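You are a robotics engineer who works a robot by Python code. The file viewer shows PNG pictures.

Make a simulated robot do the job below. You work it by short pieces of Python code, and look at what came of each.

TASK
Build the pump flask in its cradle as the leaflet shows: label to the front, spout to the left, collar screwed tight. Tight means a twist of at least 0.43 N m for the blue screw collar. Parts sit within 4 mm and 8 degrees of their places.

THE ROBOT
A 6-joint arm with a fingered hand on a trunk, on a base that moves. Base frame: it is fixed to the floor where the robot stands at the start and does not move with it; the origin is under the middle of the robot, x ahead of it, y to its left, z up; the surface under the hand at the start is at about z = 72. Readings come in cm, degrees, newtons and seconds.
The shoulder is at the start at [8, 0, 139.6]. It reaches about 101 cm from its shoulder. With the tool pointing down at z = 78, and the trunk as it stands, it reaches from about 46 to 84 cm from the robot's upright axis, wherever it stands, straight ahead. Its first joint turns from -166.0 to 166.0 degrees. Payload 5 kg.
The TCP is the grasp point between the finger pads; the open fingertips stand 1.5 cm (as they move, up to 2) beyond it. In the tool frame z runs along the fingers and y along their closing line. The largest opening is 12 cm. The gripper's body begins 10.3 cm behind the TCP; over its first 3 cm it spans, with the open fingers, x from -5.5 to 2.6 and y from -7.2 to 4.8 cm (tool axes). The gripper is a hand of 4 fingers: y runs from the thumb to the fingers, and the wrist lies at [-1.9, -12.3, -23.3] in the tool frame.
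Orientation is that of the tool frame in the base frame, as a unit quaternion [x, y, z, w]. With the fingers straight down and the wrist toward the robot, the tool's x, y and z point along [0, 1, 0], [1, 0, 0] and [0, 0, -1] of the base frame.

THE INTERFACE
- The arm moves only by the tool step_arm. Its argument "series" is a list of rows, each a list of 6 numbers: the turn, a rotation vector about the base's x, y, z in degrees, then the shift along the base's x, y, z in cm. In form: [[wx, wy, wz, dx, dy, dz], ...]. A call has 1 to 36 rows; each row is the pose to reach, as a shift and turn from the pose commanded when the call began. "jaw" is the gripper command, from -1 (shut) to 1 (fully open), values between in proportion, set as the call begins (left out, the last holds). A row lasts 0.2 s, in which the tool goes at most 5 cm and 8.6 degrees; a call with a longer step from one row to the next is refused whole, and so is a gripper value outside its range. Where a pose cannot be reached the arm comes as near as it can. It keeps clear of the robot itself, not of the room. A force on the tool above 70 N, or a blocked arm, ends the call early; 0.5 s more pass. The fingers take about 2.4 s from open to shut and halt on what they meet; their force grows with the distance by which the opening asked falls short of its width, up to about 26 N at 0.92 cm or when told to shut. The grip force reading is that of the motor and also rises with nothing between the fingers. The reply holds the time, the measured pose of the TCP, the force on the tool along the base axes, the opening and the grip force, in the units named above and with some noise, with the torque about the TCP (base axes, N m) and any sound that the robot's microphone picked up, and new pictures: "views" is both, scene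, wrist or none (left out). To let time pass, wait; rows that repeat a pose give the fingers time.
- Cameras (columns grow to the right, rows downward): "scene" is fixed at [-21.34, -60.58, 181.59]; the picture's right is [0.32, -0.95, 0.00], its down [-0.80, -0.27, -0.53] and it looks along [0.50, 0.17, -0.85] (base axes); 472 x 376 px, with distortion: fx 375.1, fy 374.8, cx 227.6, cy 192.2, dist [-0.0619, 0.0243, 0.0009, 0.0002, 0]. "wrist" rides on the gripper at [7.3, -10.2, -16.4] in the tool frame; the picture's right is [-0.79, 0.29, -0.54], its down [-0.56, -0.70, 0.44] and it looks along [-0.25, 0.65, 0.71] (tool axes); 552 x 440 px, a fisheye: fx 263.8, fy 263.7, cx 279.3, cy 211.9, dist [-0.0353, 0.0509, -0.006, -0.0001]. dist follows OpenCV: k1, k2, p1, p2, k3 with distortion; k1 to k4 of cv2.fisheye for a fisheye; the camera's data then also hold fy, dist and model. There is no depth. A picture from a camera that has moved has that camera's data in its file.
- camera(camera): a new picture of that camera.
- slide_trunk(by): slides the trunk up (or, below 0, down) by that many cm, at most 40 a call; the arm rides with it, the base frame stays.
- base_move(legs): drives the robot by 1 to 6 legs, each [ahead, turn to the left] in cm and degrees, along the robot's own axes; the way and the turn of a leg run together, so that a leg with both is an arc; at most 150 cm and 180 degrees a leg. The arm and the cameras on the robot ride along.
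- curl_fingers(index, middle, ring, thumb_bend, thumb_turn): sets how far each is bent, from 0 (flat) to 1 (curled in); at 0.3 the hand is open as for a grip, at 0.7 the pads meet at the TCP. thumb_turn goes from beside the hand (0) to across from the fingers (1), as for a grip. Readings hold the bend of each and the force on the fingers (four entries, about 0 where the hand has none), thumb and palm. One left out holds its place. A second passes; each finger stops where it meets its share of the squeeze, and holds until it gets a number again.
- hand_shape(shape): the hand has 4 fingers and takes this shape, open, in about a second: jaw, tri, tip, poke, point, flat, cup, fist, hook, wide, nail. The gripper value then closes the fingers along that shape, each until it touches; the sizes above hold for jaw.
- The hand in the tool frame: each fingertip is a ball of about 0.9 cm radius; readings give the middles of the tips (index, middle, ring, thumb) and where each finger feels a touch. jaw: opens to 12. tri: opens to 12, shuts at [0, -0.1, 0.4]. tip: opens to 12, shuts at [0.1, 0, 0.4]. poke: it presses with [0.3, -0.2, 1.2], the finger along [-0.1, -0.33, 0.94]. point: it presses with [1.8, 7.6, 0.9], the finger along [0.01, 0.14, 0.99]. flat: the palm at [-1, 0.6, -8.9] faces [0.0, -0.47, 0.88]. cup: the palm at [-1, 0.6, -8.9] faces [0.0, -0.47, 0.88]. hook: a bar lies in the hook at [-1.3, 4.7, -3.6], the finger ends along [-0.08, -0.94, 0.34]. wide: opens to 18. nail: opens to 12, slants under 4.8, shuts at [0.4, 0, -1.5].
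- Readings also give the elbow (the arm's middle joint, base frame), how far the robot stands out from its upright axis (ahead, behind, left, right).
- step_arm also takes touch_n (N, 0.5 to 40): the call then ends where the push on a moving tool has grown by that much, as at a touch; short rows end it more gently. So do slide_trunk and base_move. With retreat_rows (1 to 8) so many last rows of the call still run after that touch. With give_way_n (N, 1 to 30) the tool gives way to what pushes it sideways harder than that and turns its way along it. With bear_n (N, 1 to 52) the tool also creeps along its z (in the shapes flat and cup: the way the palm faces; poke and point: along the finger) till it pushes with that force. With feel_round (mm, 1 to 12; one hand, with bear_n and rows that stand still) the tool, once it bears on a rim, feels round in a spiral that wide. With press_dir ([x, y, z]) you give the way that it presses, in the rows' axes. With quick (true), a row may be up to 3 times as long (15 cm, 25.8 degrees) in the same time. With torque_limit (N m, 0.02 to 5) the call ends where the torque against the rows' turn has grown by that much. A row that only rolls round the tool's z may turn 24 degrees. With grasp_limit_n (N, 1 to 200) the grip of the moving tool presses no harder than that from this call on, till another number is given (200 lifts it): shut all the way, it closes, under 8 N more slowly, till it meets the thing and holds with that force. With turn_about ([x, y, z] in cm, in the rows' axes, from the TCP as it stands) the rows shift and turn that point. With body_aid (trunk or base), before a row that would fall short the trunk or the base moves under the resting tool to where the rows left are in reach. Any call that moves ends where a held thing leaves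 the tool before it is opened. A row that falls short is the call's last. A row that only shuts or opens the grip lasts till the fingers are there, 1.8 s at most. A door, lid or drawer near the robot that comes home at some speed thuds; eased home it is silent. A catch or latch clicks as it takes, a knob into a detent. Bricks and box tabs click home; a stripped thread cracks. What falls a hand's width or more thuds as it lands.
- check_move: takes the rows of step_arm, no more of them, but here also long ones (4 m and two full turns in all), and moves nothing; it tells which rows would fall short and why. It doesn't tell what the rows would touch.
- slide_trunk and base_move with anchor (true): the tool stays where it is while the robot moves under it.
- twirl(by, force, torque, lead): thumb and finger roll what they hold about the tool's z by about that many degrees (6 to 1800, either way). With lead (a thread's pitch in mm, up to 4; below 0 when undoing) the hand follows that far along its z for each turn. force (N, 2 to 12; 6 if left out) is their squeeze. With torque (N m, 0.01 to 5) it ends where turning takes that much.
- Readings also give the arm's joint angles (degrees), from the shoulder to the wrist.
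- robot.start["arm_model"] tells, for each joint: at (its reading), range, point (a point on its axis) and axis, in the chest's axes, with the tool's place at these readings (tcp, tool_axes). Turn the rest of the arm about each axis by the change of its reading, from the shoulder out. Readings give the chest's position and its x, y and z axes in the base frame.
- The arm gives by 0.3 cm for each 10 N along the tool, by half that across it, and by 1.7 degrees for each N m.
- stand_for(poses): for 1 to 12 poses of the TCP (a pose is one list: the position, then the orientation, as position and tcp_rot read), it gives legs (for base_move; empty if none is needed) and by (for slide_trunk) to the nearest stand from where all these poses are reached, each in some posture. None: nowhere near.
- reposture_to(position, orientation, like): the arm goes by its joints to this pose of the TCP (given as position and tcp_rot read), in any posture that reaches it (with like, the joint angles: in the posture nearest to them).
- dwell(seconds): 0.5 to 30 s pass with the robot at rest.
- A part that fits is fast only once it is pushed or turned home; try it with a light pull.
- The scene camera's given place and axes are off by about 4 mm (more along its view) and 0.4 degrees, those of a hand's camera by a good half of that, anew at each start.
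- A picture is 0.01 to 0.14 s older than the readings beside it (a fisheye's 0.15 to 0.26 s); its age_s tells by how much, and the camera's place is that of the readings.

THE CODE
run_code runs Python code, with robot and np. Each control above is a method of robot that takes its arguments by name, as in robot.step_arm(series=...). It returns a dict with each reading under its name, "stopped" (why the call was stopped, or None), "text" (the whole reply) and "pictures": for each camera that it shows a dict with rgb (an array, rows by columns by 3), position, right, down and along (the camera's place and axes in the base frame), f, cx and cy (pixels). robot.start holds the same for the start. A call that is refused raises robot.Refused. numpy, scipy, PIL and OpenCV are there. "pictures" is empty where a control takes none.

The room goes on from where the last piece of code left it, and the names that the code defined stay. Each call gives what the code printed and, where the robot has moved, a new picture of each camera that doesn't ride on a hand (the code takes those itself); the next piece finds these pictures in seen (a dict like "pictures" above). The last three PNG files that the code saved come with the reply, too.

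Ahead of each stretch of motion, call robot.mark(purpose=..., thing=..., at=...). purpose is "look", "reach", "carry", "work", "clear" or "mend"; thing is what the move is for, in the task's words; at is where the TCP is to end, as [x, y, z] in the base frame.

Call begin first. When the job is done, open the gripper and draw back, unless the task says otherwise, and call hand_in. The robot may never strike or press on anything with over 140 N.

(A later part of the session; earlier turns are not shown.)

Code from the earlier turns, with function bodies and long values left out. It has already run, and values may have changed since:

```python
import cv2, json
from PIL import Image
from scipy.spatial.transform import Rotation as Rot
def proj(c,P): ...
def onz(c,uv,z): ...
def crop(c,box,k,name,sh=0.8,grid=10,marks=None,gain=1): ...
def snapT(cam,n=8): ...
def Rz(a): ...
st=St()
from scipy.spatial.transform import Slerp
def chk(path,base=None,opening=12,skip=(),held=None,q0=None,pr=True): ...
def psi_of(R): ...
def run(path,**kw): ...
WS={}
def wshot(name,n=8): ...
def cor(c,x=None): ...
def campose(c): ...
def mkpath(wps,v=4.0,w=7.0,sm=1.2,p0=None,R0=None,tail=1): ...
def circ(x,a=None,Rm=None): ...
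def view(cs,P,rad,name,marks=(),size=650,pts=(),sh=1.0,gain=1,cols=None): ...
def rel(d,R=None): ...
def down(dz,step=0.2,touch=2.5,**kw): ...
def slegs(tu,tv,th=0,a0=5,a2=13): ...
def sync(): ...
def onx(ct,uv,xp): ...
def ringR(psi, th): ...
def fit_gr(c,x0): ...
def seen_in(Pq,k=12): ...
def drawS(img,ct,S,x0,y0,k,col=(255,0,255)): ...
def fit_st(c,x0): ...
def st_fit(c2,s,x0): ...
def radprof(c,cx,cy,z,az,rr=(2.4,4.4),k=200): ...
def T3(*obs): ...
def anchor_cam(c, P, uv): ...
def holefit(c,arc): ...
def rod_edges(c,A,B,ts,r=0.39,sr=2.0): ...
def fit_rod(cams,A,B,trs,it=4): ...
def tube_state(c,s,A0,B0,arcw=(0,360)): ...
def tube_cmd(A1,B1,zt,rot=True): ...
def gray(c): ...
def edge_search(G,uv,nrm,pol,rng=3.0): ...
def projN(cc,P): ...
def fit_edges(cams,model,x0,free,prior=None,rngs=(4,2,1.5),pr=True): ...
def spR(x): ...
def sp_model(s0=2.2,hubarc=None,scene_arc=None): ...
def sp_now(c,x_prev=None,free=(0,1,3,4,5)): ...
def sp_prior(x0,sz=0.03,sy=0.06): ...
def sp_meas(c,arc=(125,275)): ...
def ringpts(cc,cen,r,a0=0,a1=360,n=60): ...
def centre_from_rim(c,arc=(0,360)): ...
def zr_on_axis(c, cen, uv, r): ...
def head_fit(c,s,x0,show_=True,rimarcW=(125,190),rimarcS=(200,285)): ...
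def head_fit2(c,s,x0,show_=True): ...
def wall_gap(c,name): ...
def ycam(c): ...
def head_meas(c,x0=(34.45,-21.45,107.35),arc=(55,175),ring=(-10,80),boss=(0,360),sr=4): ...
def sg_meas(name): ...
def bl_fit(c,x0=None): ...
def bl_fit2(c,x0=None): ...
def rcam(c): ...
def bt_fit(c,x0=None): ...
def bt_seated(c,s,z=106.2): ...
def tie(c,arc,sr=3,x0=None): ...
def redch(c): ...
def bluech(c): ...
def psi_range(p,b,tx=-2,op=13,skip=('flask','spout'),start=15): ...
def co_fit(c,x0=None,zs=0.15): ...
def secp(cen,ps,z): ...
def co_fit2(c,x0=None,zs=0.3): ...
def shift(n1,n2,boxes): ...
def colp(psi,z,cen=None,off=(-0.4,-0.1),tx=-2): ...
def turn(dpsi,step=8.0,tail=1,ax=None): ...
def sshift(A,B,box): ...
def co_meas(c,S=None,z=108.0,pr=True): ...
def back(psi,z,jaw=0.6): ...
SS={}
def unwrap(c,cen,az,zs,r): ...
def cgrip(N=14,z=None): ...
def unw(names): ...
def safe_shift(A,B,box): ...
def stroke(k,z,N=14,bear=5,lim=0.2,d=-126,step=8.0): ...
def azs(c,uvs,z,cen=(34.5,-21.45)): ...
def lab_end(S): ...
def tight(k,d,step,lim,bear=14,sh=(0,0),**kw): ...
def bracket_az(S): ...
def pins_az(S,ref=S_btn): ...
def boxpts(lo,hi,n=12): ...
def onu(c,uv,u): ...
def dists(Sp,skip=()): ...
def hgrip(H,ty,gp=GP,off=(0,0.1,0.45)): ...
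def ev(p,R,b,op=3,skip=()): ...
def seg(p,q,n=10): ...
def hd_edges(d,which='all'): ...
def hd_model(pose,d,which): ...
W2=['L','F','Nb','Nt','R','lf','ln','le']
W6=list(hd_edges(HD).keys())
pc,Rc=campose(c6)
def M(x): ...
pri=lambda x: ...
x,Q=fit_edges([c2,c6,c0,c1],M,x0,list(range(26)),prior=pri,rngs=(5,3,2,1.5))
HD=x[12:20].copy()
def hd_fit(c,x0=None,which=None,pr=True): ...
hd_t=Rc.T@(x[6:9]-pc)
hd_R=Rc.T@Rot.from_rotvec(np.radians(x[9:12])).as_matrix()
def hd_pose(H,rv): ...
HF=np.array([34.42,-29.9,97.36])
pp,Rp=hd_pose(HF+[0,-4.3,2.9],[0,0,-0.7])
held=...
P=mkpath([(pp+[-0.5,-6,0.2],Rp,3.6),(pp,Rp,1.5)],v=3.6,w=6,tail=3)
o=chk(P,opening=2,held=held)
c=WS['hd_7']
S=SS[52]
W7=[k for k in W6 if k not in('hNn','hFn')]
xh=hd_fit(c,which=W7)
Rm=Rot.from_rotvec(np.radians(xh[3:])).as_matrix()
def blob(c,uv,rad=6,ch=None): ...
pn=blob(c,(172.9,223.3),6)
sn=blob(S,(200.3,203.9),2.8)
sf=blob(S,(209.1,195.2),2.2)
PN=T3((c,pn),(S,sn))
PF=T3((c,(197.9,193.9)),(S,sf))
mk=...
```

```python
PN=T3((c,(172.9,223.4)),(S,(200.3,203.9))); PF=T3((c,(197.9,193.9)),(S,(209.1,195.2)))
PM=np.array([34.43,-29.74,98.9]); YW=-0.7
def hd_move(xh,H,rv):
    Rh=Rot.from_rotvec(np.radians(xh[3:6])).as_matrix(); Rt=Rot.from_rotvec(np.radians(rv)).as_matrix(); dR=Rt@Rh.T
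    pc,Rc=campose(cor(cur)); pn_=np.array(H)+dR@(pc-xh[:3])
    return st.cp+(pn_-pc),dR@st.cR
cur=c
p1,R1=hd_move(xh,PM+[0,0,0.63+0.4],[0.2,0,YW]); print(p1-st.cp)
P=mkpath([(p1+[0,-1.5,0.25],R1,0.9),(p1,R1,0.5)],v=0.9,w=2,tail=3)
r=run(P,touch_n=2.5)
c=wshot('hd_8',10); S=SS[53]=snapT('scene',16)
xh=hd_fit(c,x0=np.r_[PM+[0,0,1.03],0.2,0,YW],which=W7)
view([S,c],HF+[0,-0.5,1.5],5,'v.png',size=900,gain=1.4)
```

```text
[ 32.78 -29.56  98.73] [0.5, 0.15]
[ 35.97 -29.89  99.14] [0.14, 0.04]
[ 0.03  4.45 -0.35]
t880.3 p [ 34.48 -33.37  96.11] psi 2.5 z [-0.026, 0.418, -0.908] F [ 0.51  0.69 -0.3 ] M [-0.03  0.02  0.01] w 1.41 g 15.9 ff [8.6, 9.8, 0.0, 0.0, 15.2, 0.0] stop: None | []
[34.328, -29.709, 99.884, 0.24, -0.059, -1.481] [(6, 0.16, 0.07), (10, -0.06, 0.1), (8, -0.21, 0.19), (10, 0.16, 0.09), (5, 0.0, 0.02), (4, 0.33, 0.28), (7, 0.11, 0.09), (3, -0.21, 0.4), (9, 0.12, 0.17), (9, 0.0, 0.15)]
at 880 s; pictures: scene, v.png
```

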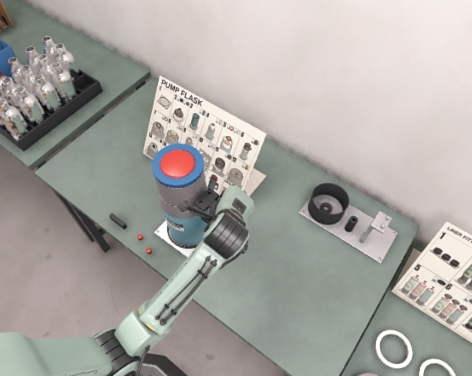

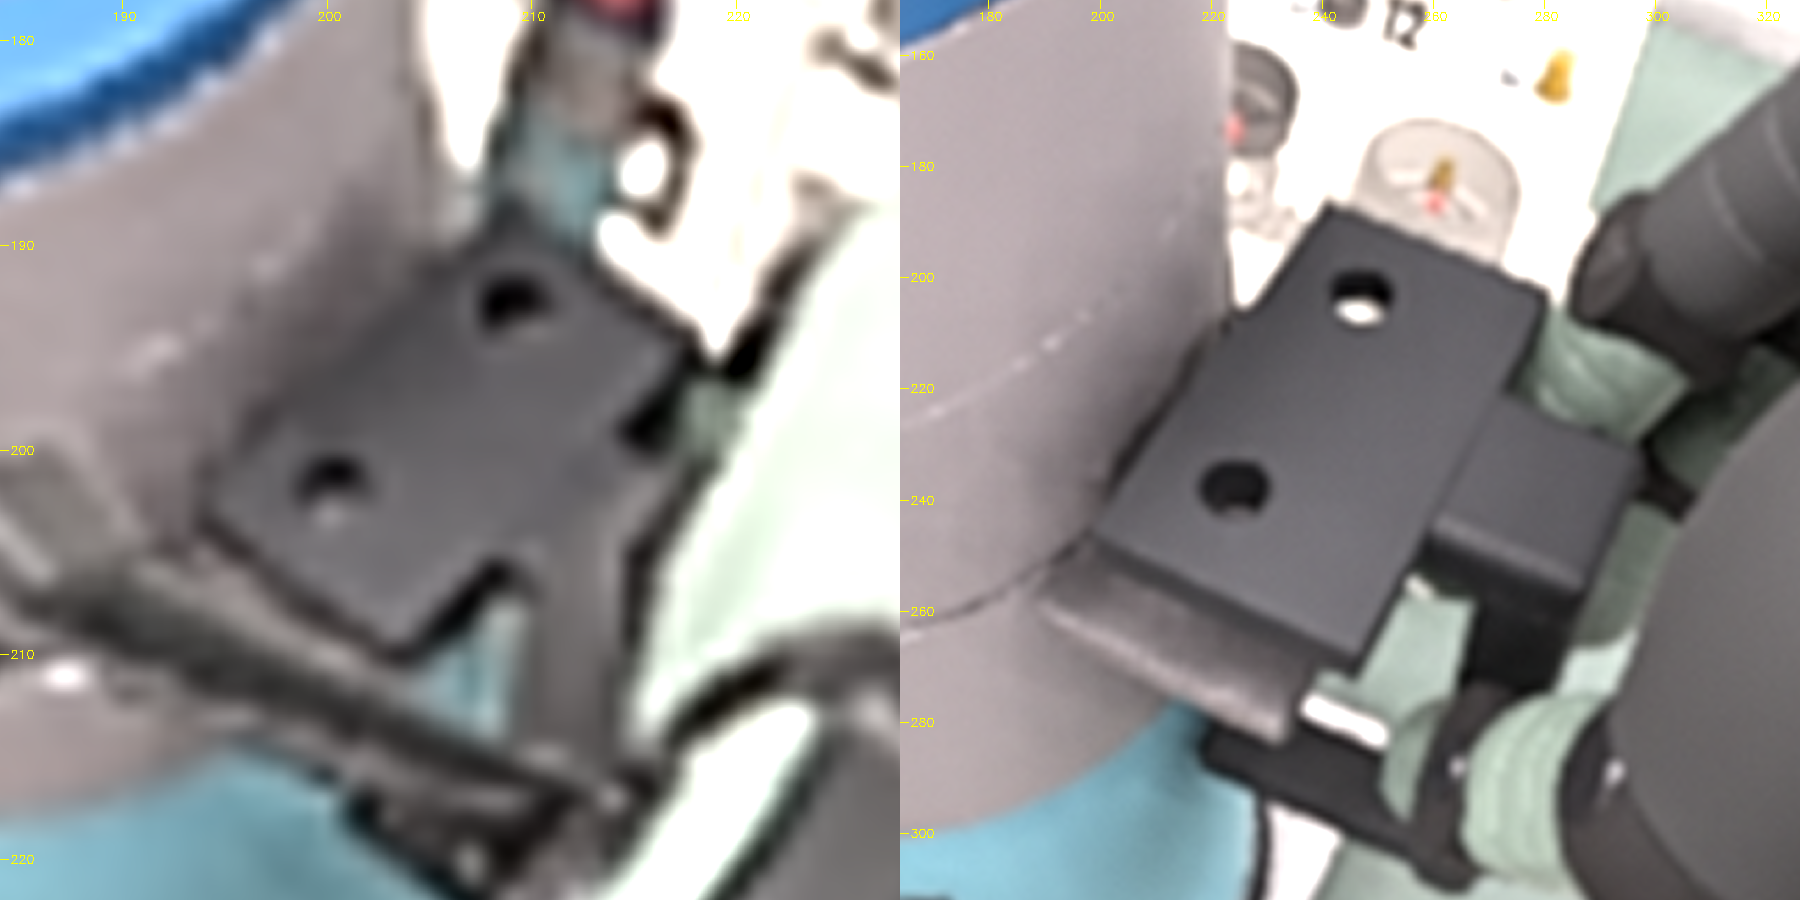

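```python
Rm=Rot.from_rotvec(np.radians(xh[3:])).as_matrix()
mk=np.vstack([circ(np.r_[xh[:3]+Rm@[s*1.7,0,0],0.43],np.arange(0,360,20),Rm) for s in(-1,1)]+[e[0] for e in hd_model(xh,HD,W2)])
def br_model(x):
    Rb=Rz(x[3]); o=x[:3]
    return [(seg((-3,-0.9,0),(-3,2.2,0),12)@Rb.T+o,Rb@[-1,0,0],-1),(seg((-2.8,-1.16,-0.5),(-1.6,-1.16,-0.5),6)@Rb.T+o,Rb@[0,-1,0],1)]
BR=np.r_[34.47,-29.72,96.73,-0.8]
bm=np.vstack([e[0] for e in br_model(BR)]+[np.array([[-3,-1.16,0],[3,-1.16,0]])@Rz(BR[3]).T+BR[:3]])
view([WS['hd_7'],c],np.array([32,-29.8,97]),2.6,'v.png',size=850,gain=1.6,marks=bm)
view([S,c],HF+[0,-0.5,2.2],4,'v2.png',size=850,gain=1.6,marks=mk)
```

```text
at 880 s; pictures: v.png, v2.png
```

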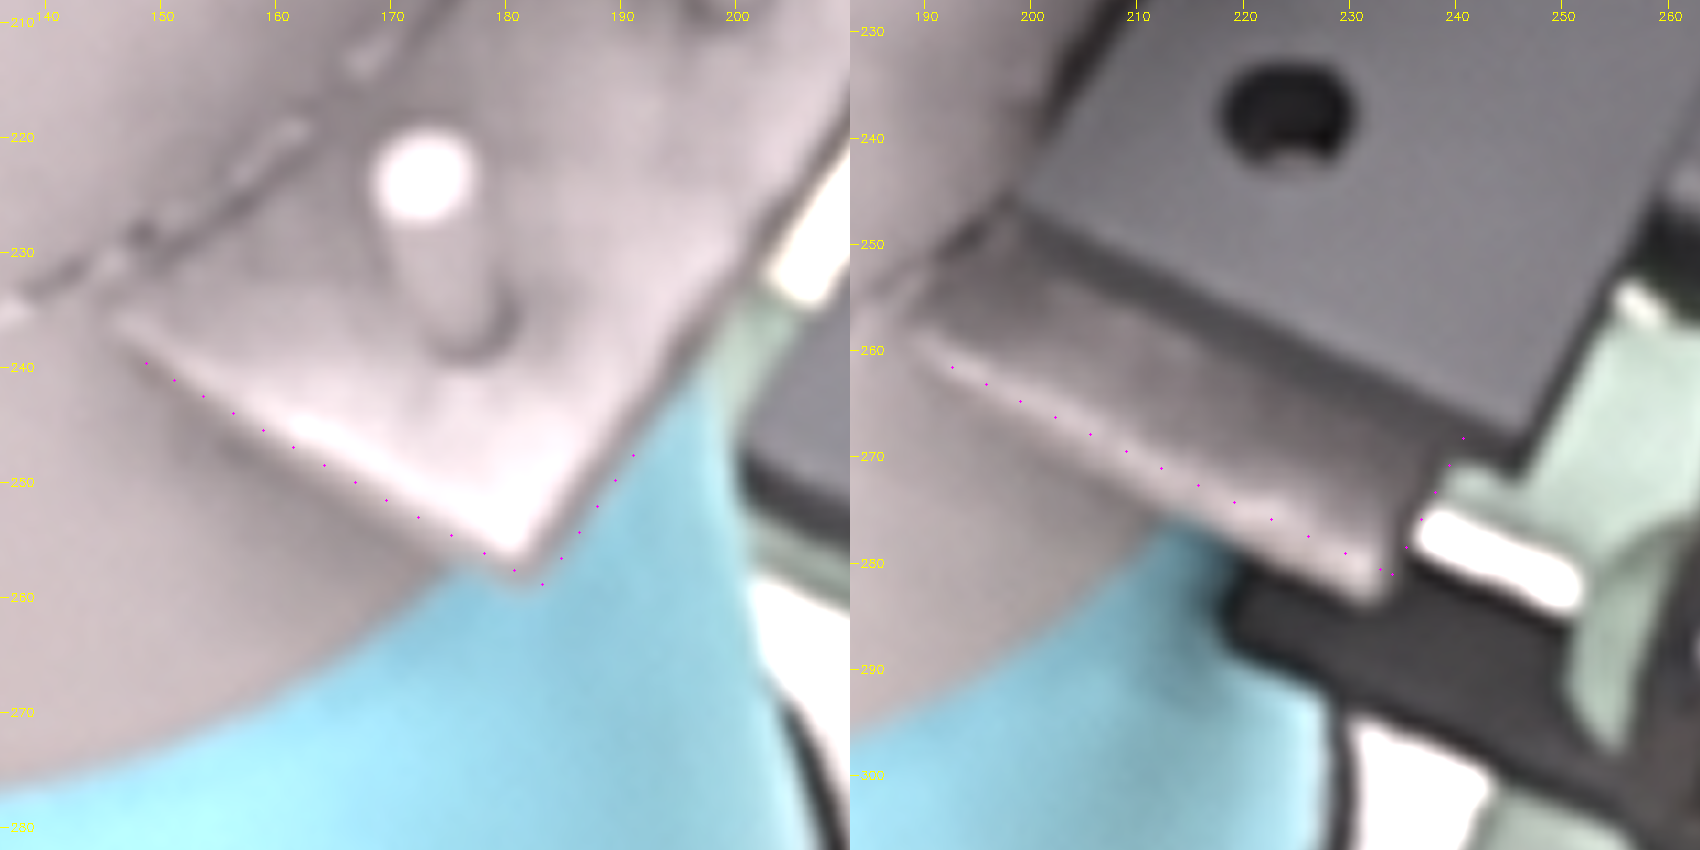

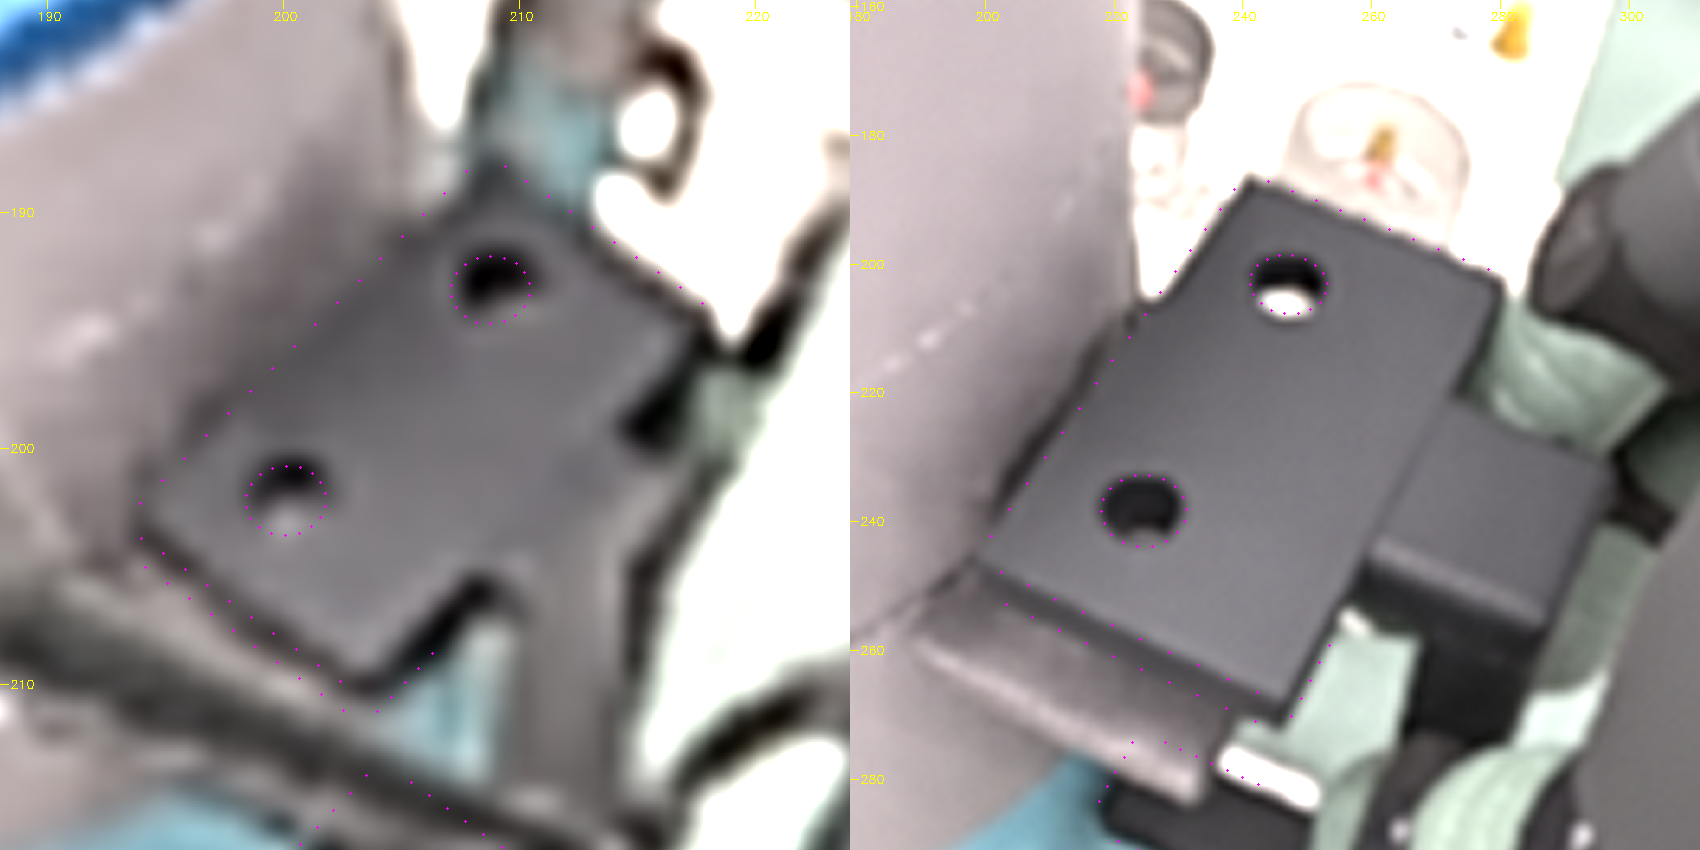

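```python
z0=st.p[2]; p0=st.p.copy()
r=down(2.9,step=0.15,touch=3.0); print((st.p-p0).round(2),st.r.get('sound'))
c=wshot('hd_9',10); S=SS[54]=snapT('scene',16)
view([S,c],HF+[0,-0.5,1.0],5,'v.png',size=900,gain=1.4)
```

```text
t881.6 p [ 34.54 -33.31  95.89] psi 2.4 z [-0.024, 0.421, -0.907] F [-0.54 -0.28  0.1 ] M [ 0.01  0.01 -0.06] w 1.41 g 15.8 ff [10.1, 11.0, 0.1, 0.1, 16.4, 0.0] stop: stopped in row 4: the force on the tool changed by as much as was asked; the commanded pose now lies on the row's line, as far along as the tool got | []
[ 0.06  0.06 -0.22] None
at 882 s; pictures: scene, v.png
```

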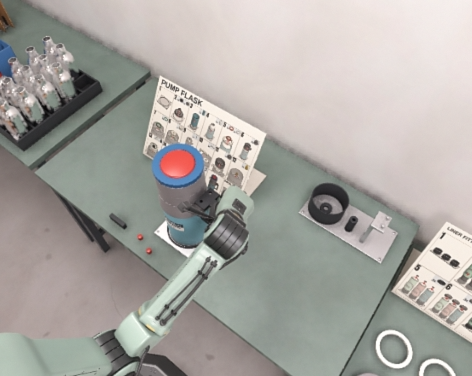

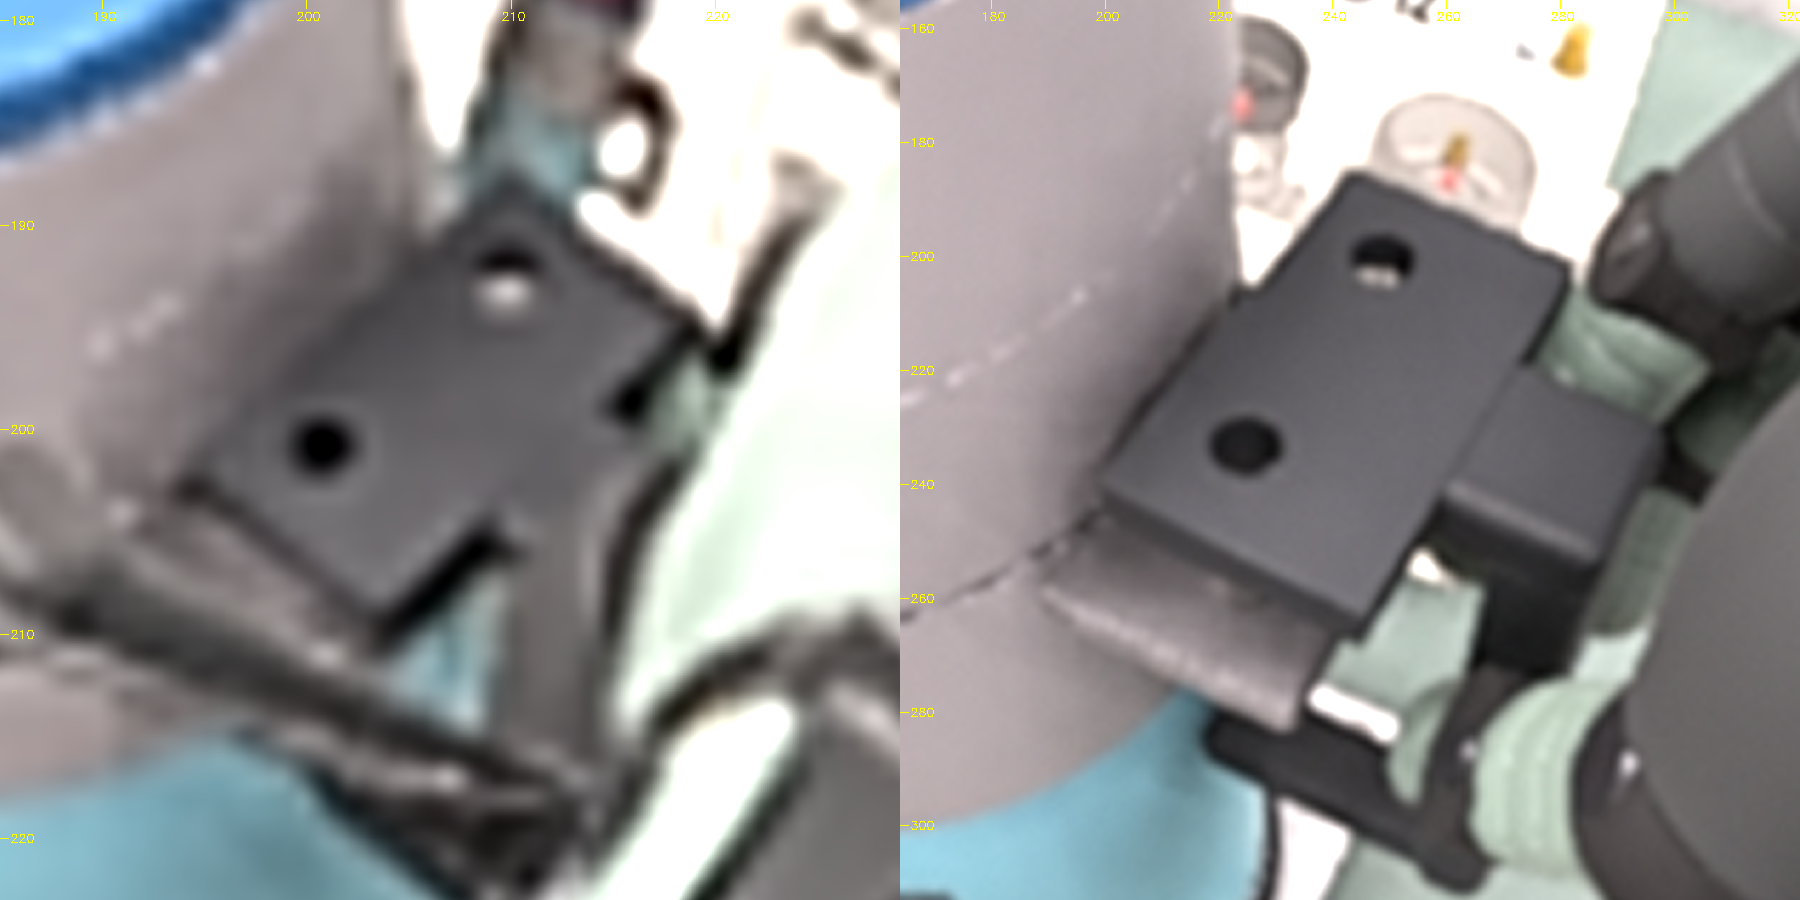

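```python
xh=hd_fit(c,x0=np.r_[34.6,-29.7,99.8,1,1,-3],which=W7); xh=hd_fit(c,x0=xh,which=W7)
Rm=Rot.from_rotvec(np.radians(xh[3:])).as_matrix()
for s in(-1,1): print('hole bottom',(xh[:3]+Rm@[s*1.7,0,-0.63]).round(2))
mk=np.vstack([circ(np.r_[xh[:3]+Rm@[s*1.7,0,0],0.43],np.arange(0,360,20),Rm) for s in(-1,1)]+[e[0] for e in hd_model(xh,HD,W2)])
view([S,c],HF+[0,-0.5,1.2],4.5,'v2.png',size=900,gain=1.8,marks=np.vstack([mk,bm]))
print(st.r.get('touch'),st.r['fingertips'])
```

```text
[34.677, -29.711, 99.818, 0.393, 1.561, -3.811] [(7, 0.2, 0.19), (10, -0.06, 0.17), (7, -0.25, 0.25), (10, 0.16, 0.11), (5, -0.02, 0.06), (4, 0.22, 0.2), (7, 0.03, 0.37), (3, -0.01, 0.29), (9, 0.11, 0.15), (9, -0.01, 0.21)]
[34.68, -29.71, 99.815, 0.386, 1.565, -3.775] [(7, 0.21, 0.19), (10, -0.06, 0.17), (6, -0.26, 0.27), (10, 0.14, 0.1), (5, -0.02, 0.06), (4, 0.23, 0.21), (7, 0.02, 0.37), (3, -0.02, 0.29), (9, 0.12, 0.15), (9, -0.02, 0.2)]
hole bottom [ 32.97 -29.59  99.23]
hole bottom [ 36.36 -29.82  99.14]
[[0.54, 1.12, -0.07], [-1.07, 0.84, 0.54], None, [0.11, -1.36, 0.21]] [[1.09, 1.22, 0.46], [-1.06, 1.5, 0.5], [-3.34, -0.41, -7.83], [0.18, -2.08, 0.28]]
at 882 s; pictures: v2.png
```

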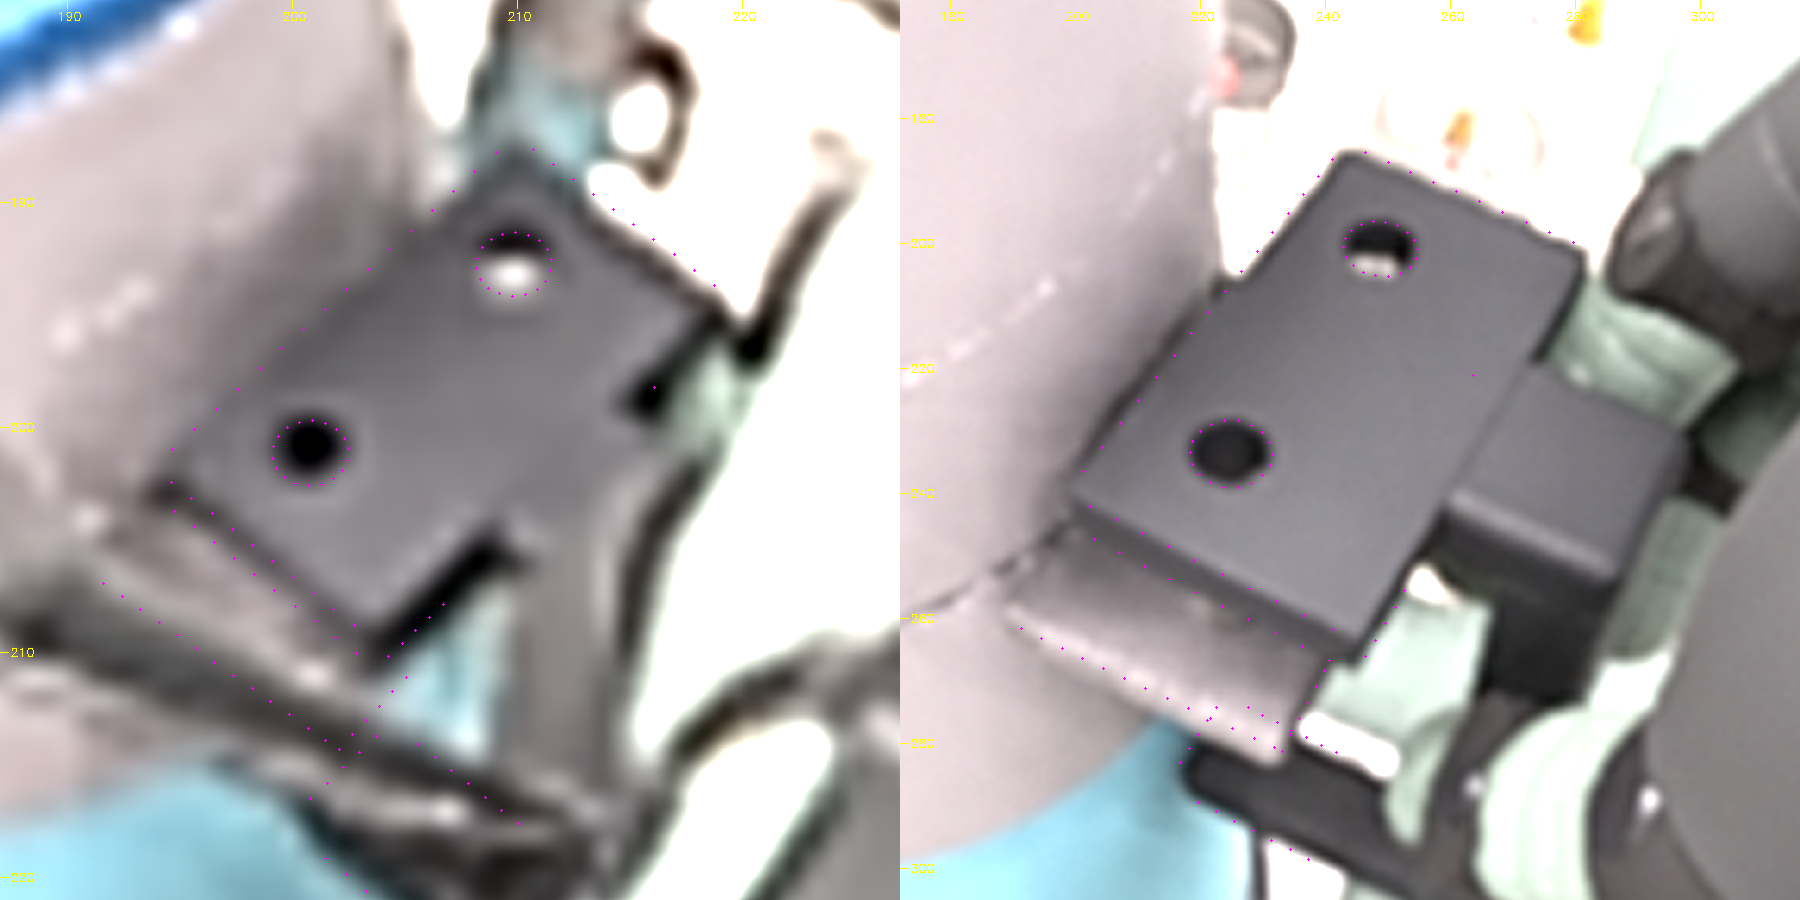

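```python
c7=cor(WS['hd_7'])
def px_per(c,P): 
    return [(proj(cor(c),P+np.eye(3)[i]*0.1)-proj(cor(c),P)).round(3)*10 for i in range(3)]
for zt in(98.9,99.05,99.2):
    a1,a2=onz(c7,np.array((172.9,223.4)),zt),onz(c7,np.array((197.9,193.9)),zt)
    zb=[]
    for a0,uv in((a1,(176.8,235.5)),(a2,(199.5,206.8))):
        zz=np.arange(95.5,98,0.01); e=[np.linalg.norm(proj(c7,np.r_[a0[:2],z_])-uv) for z_ in zz]; zb.append((round(zz[np.argmin(e)],2),round(min(e),2)))
    cN,cF=[onz(c7,np.array(uv),zb[0][0]) for uv in[(181,257.3),(219,206)]]
    print(zt,a1.round(2),a2.round(2),zb,'corners',cN.round(2),cF.round(2),'w',np.linalg.norm(cF-cN).round(2),'mid diff',((cN+cF)/2-(a1+a2)/2).round(2))
def br_model(x,t=0.4):
    Rb=Rz(x[3]); o=x[:3]
    return [(seg((-3,-0.8,-t),(-3,-0.1,-t),5)@Rb.T+o,Rb@[-1,0,0],0),(seg((-3,0.3,0),(-3,2.0,0),10)@Rb.T+o,Rb@[-1,0,0],-1),(seg((-2.85,-1.16,0),(-2.1,-1.16,0),6)@Rb.T+o,Rb@[0,-1,0],-1)]
for n in('hd_7','hd_8','hd_9'):
    xb,Q=fit_edges([cor(WS[n])],lambda x:[br_model(x)[1:]],np.r_[34.3,-29.85,97.0,-0.8],[0,1],rngs=(3,2,1.5))
```

```text
98.9 [ 32.73 -29.68  98.9 ] [ 36.15 -29.75  98.9 ] [(np.float64(97.3), np.float64(0.33)), (np.float64(97.29), np.float64(0.09))] corners [ 31.26 -31.1   97.3 ] [ 37.02 -31.2   97.3 ] w 5.76 mid diff [-0.3  -1.43 -1.6 ]
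99.05 [ 32.65 -29.77  99.05] [ 36.04 -29.84  99.05] [(np.float64(97.46), np.float64(0.33)), (np.float64(97.46), np.float64(0.09))] corners [ 31.2  -31.18  97.46] [ 36.91 -31.28  97.46] w 5.71 mid diff [-0.29 -1.42 -1.59]
99.2 [ 32.57 -29.86  99.2 ] [ 35.93 -29.93  99.2 ] [(np.float64(97.63), np.float64(0.33)), (np.float64(97.62), np.float64(0.09))] corners [ 31.13 -31.26  97.63] [ 36.78 -31.35  97.63] w 5.65 mid diff [-0.29 -1.41 -1.57]
[34.402, -29.807, 97.0, -0.8] [(10, 0.0, 0.22), (6, -0.0, 0.1)]
[34.261, -29.741, 97.0, -0.8] [(10, -0.44, 0.92), (3, 0.19, 0.54)]
[34.327, -29.751, 97.0, -0.8] [(8, -0.18, 0.61), (6, -0.14, 0.46)]
at 882 s; pictures: none, as the robot has not moved
```

```python
cur=c; sync()
PM9=np.array([34.23,-29.82,99.2])
p1,R1=hd_move(xh,PM9+[0,0,0.63+0.12],[0.2,0,-1.0]); print((p1-st.cp).round(2))
P=[(st.cp+[0,0,0.15],st.cR)]+[(st.cp+(p1-st.cp)*t+[0,0,0.1*(1-t)],Slerp([0,1],Rot.from_matrix([st.cR,R1]))(t).as_matrix()) for t in(0.33,0.66,1)]+[(p1,R1)]*2
r=run(P)
def hd_look(n,x0):
    c=wshot('hd_%d'%n,10); S=SS[45+n]=snapT('scene',24)
    xh=hd_fit(c,x0=x0,which=W7,pr=False); xh=hd_fit(c,x0=xh,which=W7); Rm=Rot.from_rotvec(np.radians(xh[3:])).as_matrix()
    xb,Q=fit_edges([cor(c)],lambda x:[br_model(x)[1:]],np.r_[34.3,-29.78,97.0,-0.8],[0,1],rngs=(3,2,1.5))
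    pm=np.array([34.25,-29.895])+xb[:2]-[34.402,-29.807]; hb=xh[:3]+Rm@[0,0,-0.63]; print('pins',pm.round(2),'holes',hb.round(2),'delta',(hb[:2]-pm).round(2))
    for s in(-1,1): print(proj(cor(S),xh[:3]+Rm@[s*1.7,0,-0.63]).round(2),end=' ')
    print('pins px (200.3,203.9) (209.1,195.2)')
    mk=np.vstack([circ(np.r_[xh[:3]+Rm@[s*1.7,0,0],0.43],np.arange(0,360,20),Rm) for s in(-1,1)]+[e[0] for e in br_model(xb)[1:]])
    view([S,c],xh[:3]+[0,-0.3,-0.7],4,'v2.png',size=900,gain=1.8,marks=mk); return c,S,xh
c,S,xh=hd_look(10,np.r_[PM9+[0,0,0.75],0.2,0,-1])
```

```text
[-0.17 -0.13  0.14]
t882.8 p [ 34.21 -33.45  96.17] psi 5.3 z [-0.017, 0.409, -0.912] F [ 0.57 -0.45 -0.1 ] M [-0.01  0.02 -0.01] w 1.45 g 16.2 ff [8.7, 10.8, 0.0, 0.0, 15.8, 0.0] stop: None | []
[34.203, -29.879, 100.049, -0.649, 0.011, -0.016] [(6, 0.12, 0.19), (10, -0.01, 0.14), (8, -0.23, 0.13), (10, 0.12, 0.1), (5, 0.0, 0.1), (7, 0.5, 0.36), (7, 0.37, 0.12), (5, -0.03, 0.06), (9, 0.01, 0.13), (9, -0.03, 0.12)]
[34.455, -29.797, 97.0, -0.8] [(10, -0.25, 0.87), (3, 0.18, 0.48)]
pins [ 34.3  -29.89] holes [ 34.2  -29.89  99.42] delta [-0.1 -0. ]
[200.55 203.91] [208.93 194.82] pins px (200.3,203.9) (209.1,195.2)
at 883 s; pictures: scene, v2.png
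```

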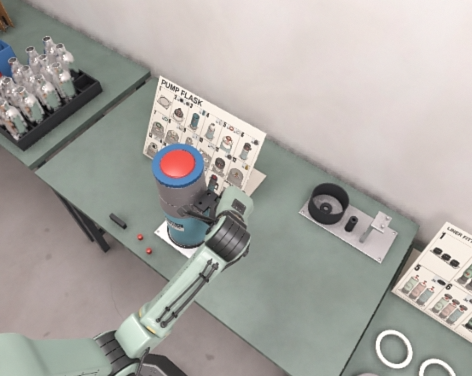

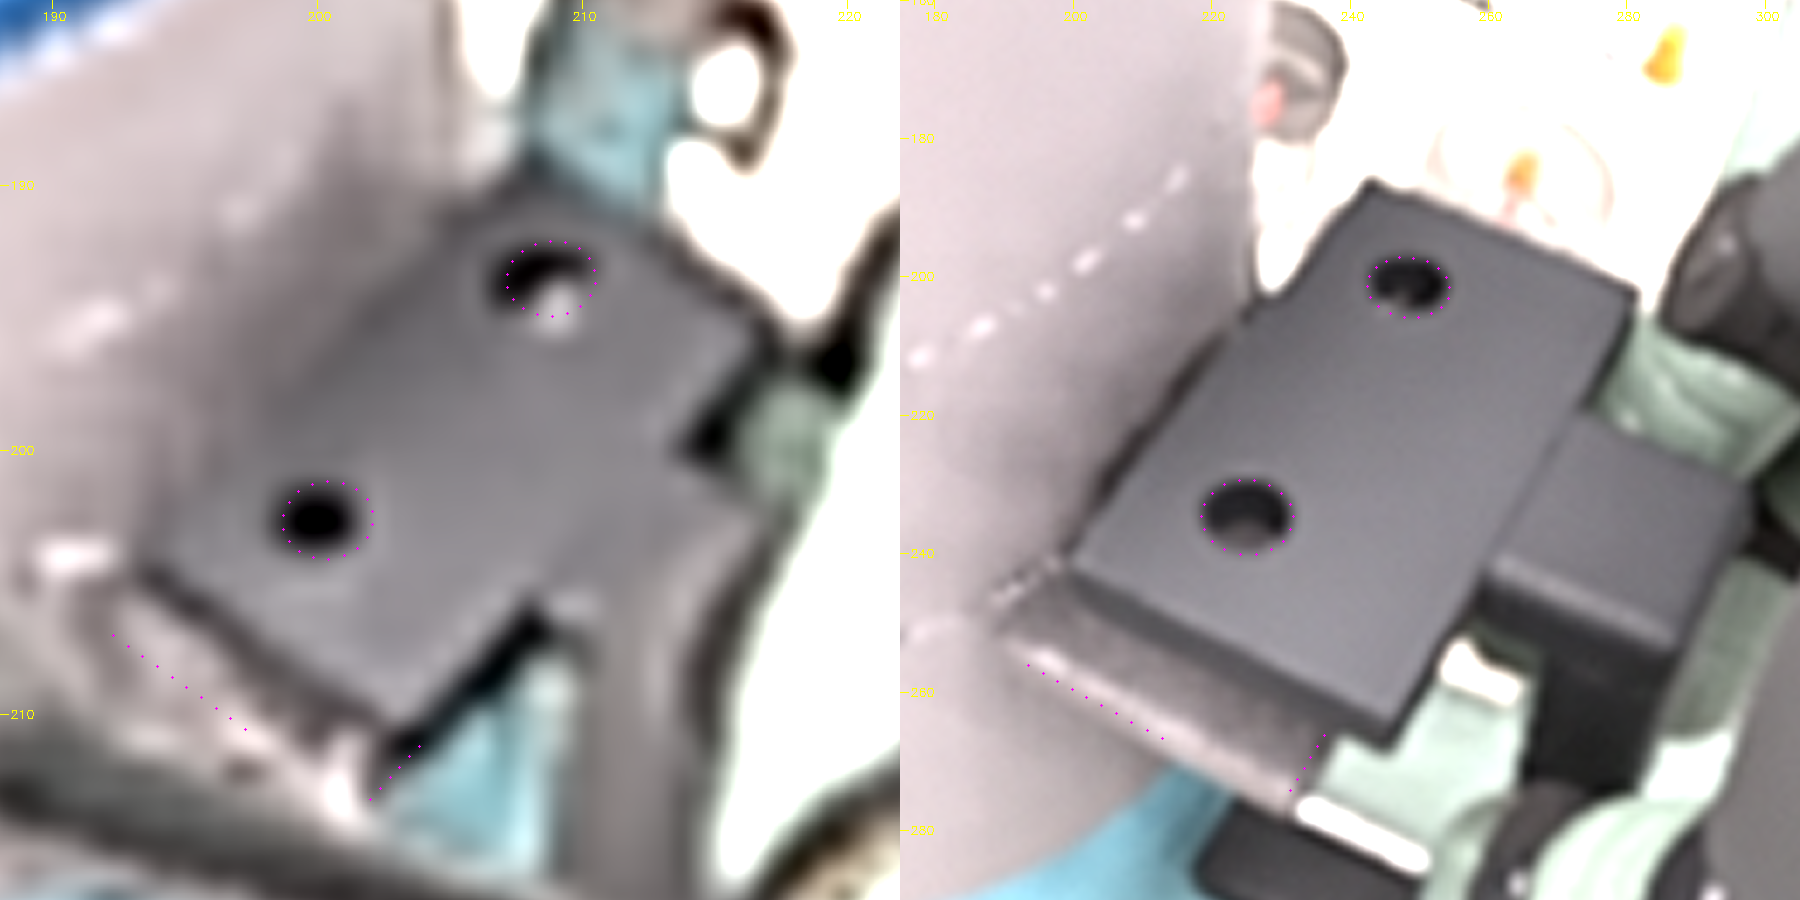

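```python
def holes_view(names,fn='v.png',gain=3.0):
    rows=[]
    for n in names:
        c=WS[n]; xh=HX[n]; Rm=Rot.from_rotvec(np.radians(xh[3:])).as_matrix(); ims=[]
        for s in(-1,1):
            Pc=xh[:3]+Rm@[s*1.7,0,0]; uv=proj(cor(c),Pc); box=(int(uv[0])-11,int(uv[1])-9,int(uv[0])+11,int(uv[1])+13)
            mk=np.vstack([circ(np.r_[Pc,0.43],np.arange(0,360,15),Rm),circ(np.r_[Pc-0.63*Rm[:,2],0.43],np.arange(0,360,15),Rm)])
            ims.append(cv2.resize(crop(cor(c),box,20,None,marks=mk,sh=0.6,gain=gain,grid=10),(440,440)))
        rows.append(np.vstack(ims))
    Image.fromarray(np.hstack(rows)).save(fn)
HX={'hd_10':xh}
HX['hd_9']=hd_fit(WS['hd_9'],x0=np.r_[34.68,-29.71,99.815,0.386,1.565,-3.775],which=W7,pr=False); HX['hd_8']=hd_fit(WS['hd_8'],x0=np.r_[34.328,-29.709,99.884,0.24,-0.059,-1.481],which=W7,pr=False); HX['hd_7']=hd_fit(WS['hd_7'],x0=np.r_[34.291,-34.267,100.347,1.288,0.358,1.43],which=W7,pr=False)
holes_view(['hd_7','hd_8','hd_9','hd_10'])
print(px_per(WS['hd_10'],xh[:3]+[-1.7,0,-0.63]),px_per(WS['hd_10'],xh[:3]+[1.7,0,-0.63]),px_per(S,xh[:3]))
```

```text
[array([  7.26, -10.68]), array([-13.  ,  -6.27]), array([ 0.18, -8.5 ])] [array([ 6.03, -8.65]), array([-11.96,  -5.24]), array([ 1.19, -8.96])] [array([ 2.48, -2.68]), array([-3.06, -2.04]), array([-0.2 , -2.03])]
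at 883 s; pictures: v.png
```

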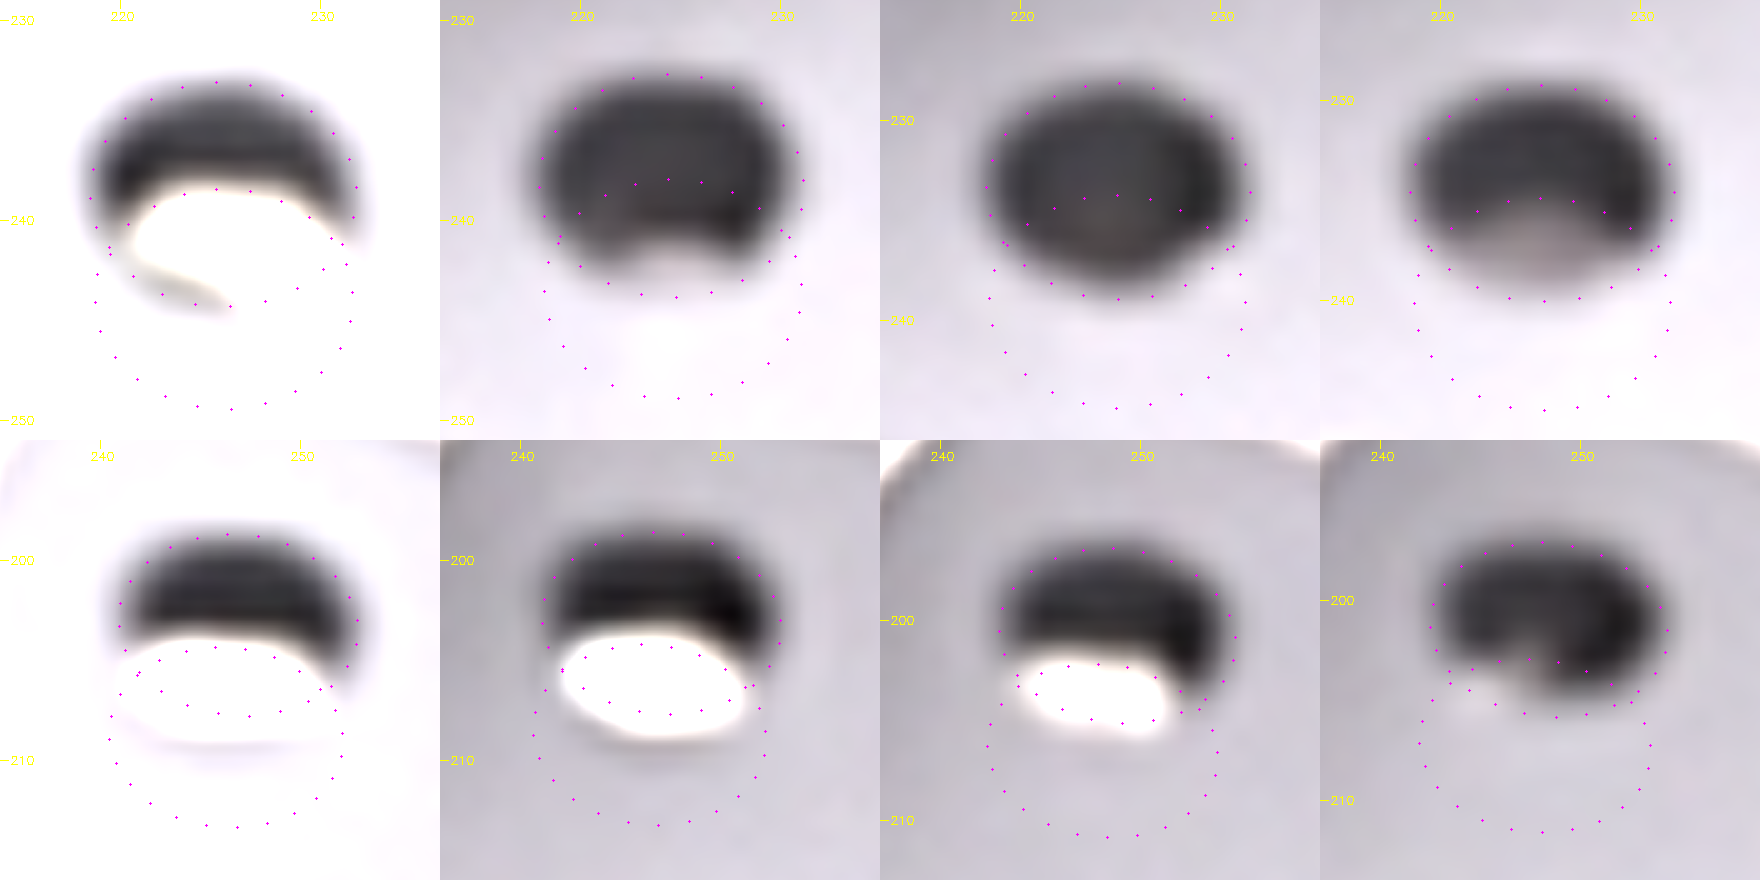

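```python
p0=st.p.copy()
r=run([rel([0.1,0.05,-0.03]),rel([0.19,0.09,-0.1])]+[rel([0.19,0.09,-0.14])]*2); print((st.p-p0).round(2))
c,S,xh=hd_look(11,xh+np.r_[0.19,0.09,-0.14,0,0,0]); HX['hd_11']=xh; holes_view(['hd_8','hd_10','hd_11'])
```

```text
t883.7 p [ 34.5  -33.47  95.89] psi 5.4 z [-0.018, 0.411, -0.911] F [-0.28  0.22 -1.5 ] M [ 0.01 -0.02  0.01] w 1.45 g 16.4 ff [8.6, 10.9, 0.0, 0.1, 15.8, 0.1] stop: None | []
[ 0.29 -0.02 -0.28]
[34.188, -29.716, 99.792, -0.685, 0.129, -0.008] [(6, 0.11, 0.16), (10, -0.02, 0.15), (8, -0.23, 0.18), (10, 0.14, 0.13), (5, -0.01, 0.12), (5, 0.44, 0.04), (7, 0.26, 0.15), (5, -0.02, 0.05), (9, 0.04, 0.11), (9, -0.02, 0.12)]
[34.156, -29.661, 97.0, -0.8] [(10, 0.09, 1.04), (5, 0.2, 0.57)]
pins [ 34.   -29.75] holes [ 34.19 -29.72  99.16] delta [0.18 0.03]
[200.08 204.12] [208.44 195.07] pins px (200.3,203.9) (209.1,195.2)
at 884 s; pictures: scene, v2.png, v.png
```

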